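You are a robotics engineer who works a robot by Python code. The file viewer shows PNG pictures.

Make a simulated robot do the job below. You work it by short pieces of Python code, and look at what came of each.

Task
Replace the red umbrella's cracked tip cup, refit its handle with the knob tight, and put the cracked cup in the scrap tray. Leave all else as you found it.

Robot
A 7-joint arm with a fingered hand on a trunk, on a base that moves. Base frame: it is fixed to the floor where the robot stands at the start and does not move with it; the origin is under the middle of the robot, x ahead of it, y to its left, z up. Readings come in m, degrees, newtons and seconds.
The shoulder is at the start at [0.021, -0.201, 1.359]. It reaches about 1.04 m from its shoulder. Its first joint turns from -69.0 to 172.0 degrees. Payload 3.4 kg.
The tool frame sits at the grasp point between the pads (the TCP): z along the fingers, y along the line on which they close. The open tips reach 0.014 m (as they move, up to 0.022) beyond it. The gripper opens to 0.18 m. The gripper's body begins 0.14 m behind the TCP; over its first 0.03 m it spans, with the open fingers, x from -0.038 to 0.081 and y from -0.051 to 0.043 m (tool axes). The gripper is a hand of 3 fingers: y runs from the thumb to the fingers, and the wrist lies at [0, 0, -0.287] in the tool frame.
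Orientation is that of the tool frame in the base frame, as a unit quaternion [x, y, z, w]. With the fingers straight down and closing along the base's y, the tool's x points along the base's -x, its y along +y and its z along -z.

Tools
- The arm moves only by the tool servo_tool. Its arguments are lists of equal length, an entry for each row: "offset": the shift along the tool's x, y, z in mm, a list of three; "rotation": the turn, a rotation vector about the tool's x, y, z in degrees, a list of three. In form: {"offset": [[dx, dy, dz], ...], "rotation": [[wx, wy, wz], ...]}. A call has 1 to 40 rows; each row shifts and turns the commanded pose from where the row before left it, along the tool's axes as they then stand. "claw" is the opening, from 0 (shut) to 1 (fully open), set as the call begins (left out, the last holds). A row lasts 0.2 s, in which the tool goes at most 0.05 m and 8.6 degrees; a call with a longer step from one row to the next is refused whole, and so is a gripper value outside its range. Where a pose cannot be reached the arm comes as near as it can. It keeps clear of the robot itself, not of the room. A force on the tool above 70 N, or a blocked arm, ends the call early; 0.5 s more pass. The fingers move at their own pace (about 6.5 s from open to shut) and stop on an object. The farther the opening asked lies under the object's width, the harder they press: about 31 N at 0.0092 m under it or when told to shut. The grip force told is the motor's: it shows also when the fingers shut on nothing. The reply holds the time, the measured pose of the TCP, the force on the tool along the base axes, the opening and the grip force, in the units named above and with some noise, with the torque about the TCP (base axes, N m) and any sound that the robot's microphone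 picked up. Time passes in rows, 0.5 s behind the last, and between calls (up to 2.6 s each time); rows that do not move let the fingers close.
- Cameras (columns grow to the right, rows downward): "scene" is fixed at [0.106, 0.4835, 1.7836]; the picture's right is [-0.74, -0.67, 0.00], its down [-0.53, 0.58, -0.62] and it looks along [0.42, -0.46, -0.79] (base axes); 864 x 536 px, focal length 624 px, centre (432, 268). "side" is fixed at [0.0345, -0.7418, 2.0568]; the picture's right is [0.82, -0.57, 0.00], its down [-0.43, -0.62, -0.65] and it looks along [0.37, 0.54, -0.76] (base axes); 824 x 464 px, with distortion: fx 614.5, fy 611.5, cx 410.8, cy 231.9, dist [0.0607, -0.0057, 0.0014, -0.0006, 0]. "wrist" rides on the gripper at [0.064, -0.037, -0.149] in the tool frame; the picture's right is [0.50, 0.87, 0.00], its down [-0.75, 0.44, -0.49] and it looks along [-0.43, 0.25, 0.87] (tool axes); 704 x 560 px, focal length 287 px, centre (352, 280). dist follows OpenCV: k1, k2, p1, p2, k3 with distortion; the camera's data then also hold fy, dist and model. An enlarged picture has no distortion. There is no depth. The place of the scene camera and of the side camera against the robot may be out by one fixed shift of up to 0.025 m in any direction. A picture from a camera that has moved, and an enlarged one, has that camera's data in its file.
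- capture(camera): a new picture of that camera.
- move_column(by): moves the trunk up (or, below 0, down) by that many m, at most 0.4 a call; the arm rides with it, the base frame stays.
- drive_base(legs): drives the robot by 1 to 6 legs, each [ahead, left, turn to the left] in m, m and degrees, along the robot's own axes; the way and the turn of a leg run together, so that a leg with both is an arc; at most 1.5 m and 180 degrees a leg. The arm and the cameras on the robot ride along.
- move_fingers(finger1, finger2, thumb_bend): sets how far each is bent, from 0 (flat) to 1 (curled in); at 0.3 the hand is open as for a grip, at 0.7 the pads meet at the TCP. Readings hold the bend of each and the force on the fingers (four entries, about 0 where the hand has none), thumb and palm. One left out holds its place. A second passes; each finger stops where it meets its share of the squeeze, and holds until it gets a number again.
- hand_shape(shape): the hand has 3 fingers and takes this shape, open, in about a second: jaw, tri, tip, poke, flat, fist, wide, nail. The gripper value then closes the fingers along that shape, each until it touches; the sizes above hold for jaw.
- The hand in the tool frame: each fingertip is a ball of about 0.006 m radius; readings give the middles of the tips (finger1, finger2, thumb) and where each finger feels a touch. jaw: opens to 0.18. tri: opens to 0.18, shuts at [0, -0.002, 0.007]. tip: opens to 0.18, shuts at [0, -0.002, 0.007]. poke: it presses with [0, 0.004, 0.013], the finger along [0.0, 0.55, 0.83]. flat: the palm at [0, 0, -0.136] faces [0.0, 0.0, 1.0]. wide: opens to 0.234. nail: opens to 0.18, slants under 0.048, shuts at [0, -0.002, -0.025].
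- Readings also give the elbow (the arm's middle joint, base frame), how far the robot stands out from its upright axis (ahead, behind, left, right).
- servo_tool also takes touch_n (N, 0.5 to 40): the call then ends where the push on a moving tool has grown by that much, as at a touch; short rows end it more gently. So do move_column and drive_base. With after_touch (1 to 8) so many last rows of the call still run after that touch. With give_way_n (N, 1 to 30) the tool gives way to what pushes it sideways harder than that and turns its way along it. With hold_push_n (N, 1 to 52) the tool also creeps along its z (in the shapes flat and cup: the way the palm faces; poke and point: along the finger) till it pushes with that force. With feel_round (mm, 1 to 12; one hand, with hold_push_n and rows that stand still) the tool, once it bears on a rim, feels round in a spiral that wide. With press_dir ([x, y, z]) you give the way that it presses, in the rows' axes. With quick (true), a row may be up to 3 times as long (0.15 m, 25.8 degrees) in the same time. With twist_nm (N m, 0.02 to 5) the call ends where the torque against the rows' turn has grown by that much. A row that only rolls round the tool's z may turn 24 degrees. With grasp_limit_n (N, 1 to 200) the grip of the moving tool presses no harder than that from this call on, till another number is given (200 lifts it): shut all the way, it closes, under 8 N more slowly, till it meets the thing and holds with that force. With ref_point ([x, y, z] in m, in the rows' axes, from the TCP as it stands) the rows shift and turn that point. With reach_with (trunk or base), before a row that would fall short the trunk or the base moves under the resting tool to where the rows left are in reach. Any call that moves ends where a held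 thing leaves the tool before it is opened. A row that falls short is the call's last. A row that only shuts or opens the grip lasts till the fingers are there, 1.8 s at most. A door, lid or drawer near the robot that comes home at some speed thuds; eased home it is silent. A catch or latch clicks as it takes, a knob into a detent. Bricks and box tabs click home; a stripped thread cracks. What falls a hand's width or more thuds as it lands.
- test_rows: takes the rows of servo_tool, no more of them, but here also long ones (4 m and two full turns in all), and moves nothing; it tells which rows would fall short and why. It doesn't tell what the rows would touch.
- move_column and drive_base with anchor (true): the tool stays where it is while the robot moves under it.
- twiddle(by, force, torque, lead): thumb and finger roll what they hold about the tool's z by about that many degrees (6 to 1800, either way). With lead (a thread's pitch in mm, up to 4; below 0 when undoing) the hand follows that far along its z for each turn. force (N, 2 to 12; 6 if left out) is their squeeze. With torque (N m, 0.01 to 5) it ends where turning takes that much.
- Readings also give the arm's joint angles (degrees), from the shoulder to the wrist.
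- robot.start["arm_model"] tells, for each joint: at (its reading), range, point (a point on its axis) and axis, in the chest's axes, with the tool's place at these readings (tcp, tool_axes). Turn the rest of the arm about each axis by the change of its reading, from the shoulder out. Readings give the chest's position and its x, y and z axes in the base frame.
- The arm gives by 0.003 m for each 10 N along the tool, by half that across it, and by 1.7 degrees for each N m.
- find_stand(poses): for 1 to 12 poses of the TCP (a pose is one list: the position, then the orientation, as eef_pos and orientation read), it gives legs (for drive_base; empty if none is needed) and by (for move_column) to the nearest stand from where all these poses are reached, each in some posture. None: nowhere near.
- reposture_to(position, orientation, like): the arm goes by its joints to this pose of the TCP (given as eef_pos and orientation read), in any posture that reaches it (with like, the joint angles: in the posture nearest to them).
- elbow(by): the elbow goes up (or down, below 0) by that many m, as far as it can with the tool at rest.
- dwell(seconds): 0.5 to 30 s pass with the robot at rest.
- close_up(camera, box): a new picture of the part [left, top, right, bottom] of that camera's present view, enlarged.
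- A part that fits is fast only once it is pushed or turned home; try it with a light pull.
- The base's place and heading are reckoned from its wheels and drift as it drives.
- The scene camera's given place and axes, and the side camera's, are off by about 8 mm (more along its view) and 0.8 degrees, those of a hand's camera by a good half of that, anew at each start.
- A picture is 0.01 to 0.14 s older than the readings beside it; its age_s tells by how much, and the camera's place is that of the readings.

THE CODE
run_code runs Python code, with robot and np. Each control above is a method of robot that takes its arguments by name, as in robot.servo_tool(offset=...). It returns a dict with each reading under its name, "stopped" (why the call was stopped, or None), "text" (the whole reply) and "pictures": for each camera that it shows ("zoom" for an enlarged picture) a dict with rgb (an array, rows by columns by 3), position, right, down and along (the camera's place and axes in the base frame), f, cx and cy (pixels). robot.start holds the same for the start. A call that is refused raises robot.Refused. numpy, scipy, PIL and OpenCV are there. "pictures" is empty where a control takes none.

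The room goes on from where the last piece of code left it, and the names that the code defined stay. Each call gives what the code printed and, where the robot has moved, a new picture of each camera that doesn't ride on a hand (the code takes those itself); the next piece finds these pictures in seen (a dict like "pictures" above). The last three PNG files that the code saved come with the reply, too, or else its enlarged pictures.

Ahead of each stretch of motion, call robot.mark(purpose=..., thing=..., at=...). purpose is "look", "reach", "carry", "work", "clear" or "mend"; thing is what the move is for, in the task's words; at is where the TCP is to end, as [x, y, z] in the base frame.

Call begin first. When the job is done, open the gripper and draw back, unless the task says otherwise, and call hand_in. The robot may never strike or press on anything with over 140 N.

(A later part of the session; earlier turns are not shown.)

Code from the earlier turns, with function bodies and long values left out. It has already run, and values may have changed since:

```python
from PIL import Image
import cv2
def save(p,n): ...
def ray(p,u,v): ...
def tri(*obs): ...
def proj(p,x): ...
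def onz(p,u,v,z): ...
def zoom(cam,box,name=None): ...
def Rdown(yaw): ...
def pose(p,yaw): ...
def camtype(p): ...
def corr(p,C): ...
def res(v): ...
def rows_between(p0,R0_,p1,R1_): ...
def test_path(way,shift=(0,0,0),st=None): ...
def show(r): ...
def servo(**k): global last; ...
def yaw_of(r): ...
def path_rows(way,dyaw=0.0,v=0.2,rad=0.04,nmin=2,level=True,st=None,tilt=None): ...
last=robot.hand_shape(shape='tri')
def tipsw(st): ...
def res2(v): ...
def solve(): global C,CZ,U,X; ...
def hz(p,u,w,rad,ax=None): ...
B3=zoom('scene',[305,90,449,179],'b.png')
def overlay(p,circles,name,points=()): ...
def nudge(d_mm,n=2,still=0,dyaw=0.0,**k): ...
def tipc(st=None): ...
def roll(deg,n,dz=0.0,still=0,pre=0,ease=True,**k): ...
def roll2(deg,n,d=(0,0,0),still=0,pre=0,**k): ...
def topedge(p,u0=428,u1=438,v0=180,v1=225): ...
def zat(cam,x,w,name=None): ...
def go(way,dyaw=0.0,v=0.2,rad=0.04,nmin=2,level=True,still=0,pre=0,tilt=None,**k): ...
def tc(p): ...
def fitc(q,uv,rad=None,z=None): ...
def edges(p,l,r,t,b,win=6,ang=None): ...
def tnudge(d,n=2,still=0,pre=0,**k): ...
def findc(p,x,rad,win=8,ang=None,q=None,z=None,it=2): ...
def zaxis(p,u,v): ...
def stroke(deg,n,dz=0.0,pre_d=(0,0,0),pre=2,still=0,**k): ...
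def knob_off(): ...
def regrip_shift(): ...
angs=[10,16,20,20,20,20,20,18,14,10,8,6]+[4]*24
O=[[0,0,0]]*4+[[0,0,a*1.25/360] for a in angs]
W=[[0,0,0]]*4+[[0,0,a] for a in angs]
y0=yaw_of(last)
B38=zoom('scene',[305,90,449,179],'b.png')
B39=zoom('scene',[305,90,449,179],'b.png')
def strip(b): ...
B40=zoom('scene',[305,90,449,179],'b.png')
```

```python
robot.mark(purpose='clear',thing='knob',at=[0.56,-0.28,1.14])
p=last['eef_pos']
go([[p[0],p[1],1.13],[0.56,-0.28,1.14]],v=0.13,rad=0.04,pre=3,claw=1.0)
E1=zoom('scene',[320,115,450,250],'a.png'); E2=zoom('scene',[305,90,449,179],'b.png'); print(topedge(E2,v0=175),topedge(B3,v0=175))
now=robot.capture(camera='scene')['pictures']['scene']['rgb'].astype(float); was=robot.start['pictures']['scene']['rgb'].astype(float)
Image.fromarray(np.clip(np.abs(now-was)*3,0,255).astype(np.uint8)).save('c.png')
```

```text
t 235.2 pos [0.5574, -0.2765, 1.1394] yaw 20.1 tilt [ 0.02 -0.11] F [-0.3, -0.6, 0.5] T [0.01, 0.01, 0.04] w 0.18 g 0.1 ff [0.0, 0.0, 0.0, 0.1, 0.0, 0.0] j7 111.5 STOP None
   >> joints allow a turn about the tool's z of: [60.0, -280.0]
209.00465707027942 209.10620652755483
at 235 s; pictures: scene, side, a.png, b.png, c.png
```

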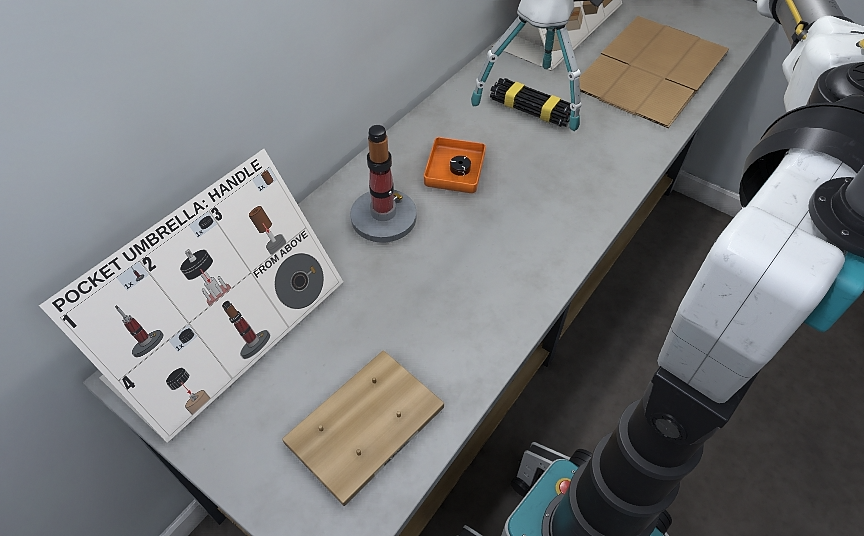

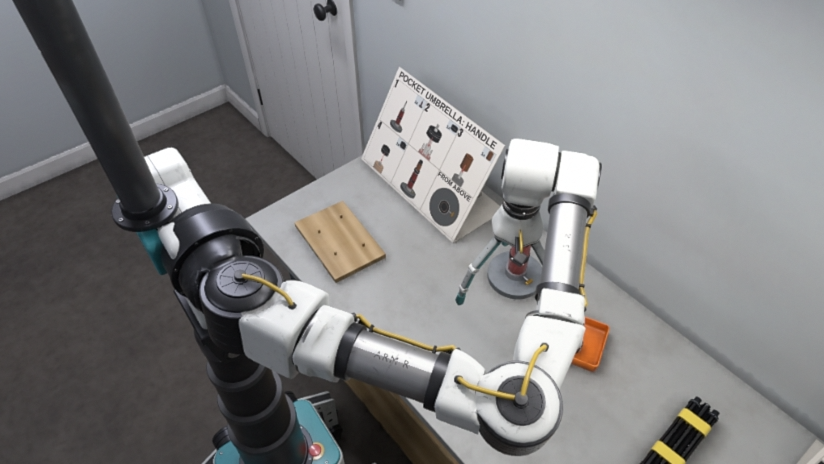

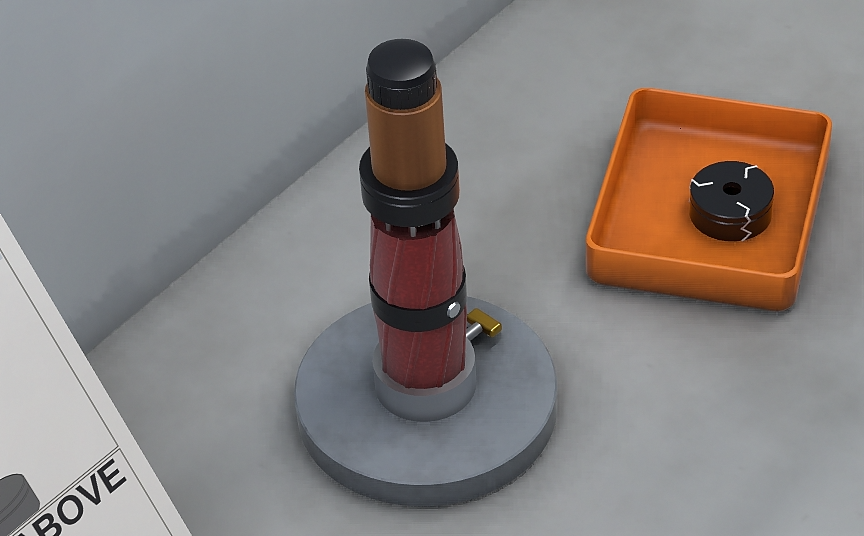

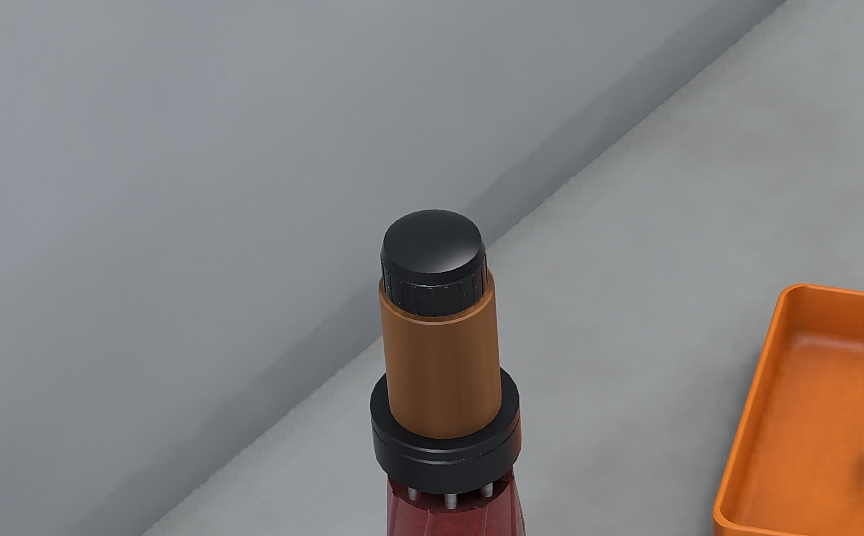

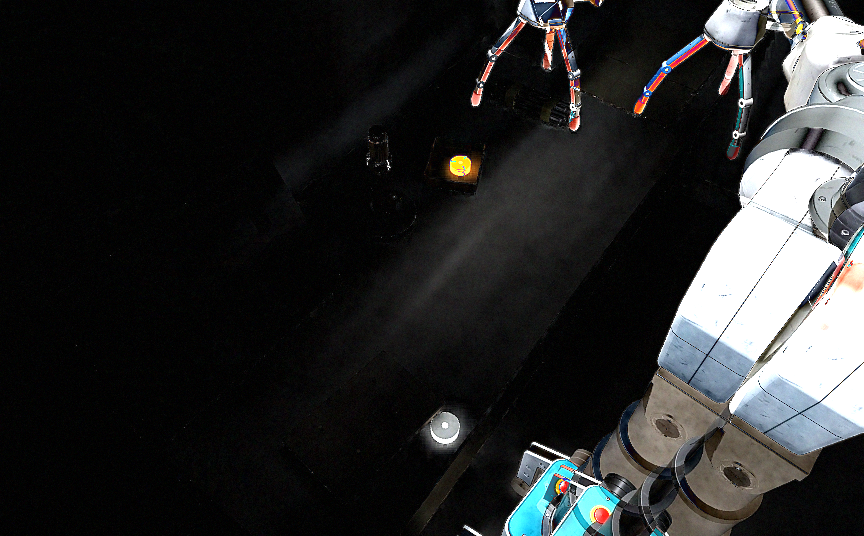

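Request:
hand_in()

```text
Handed in.
```

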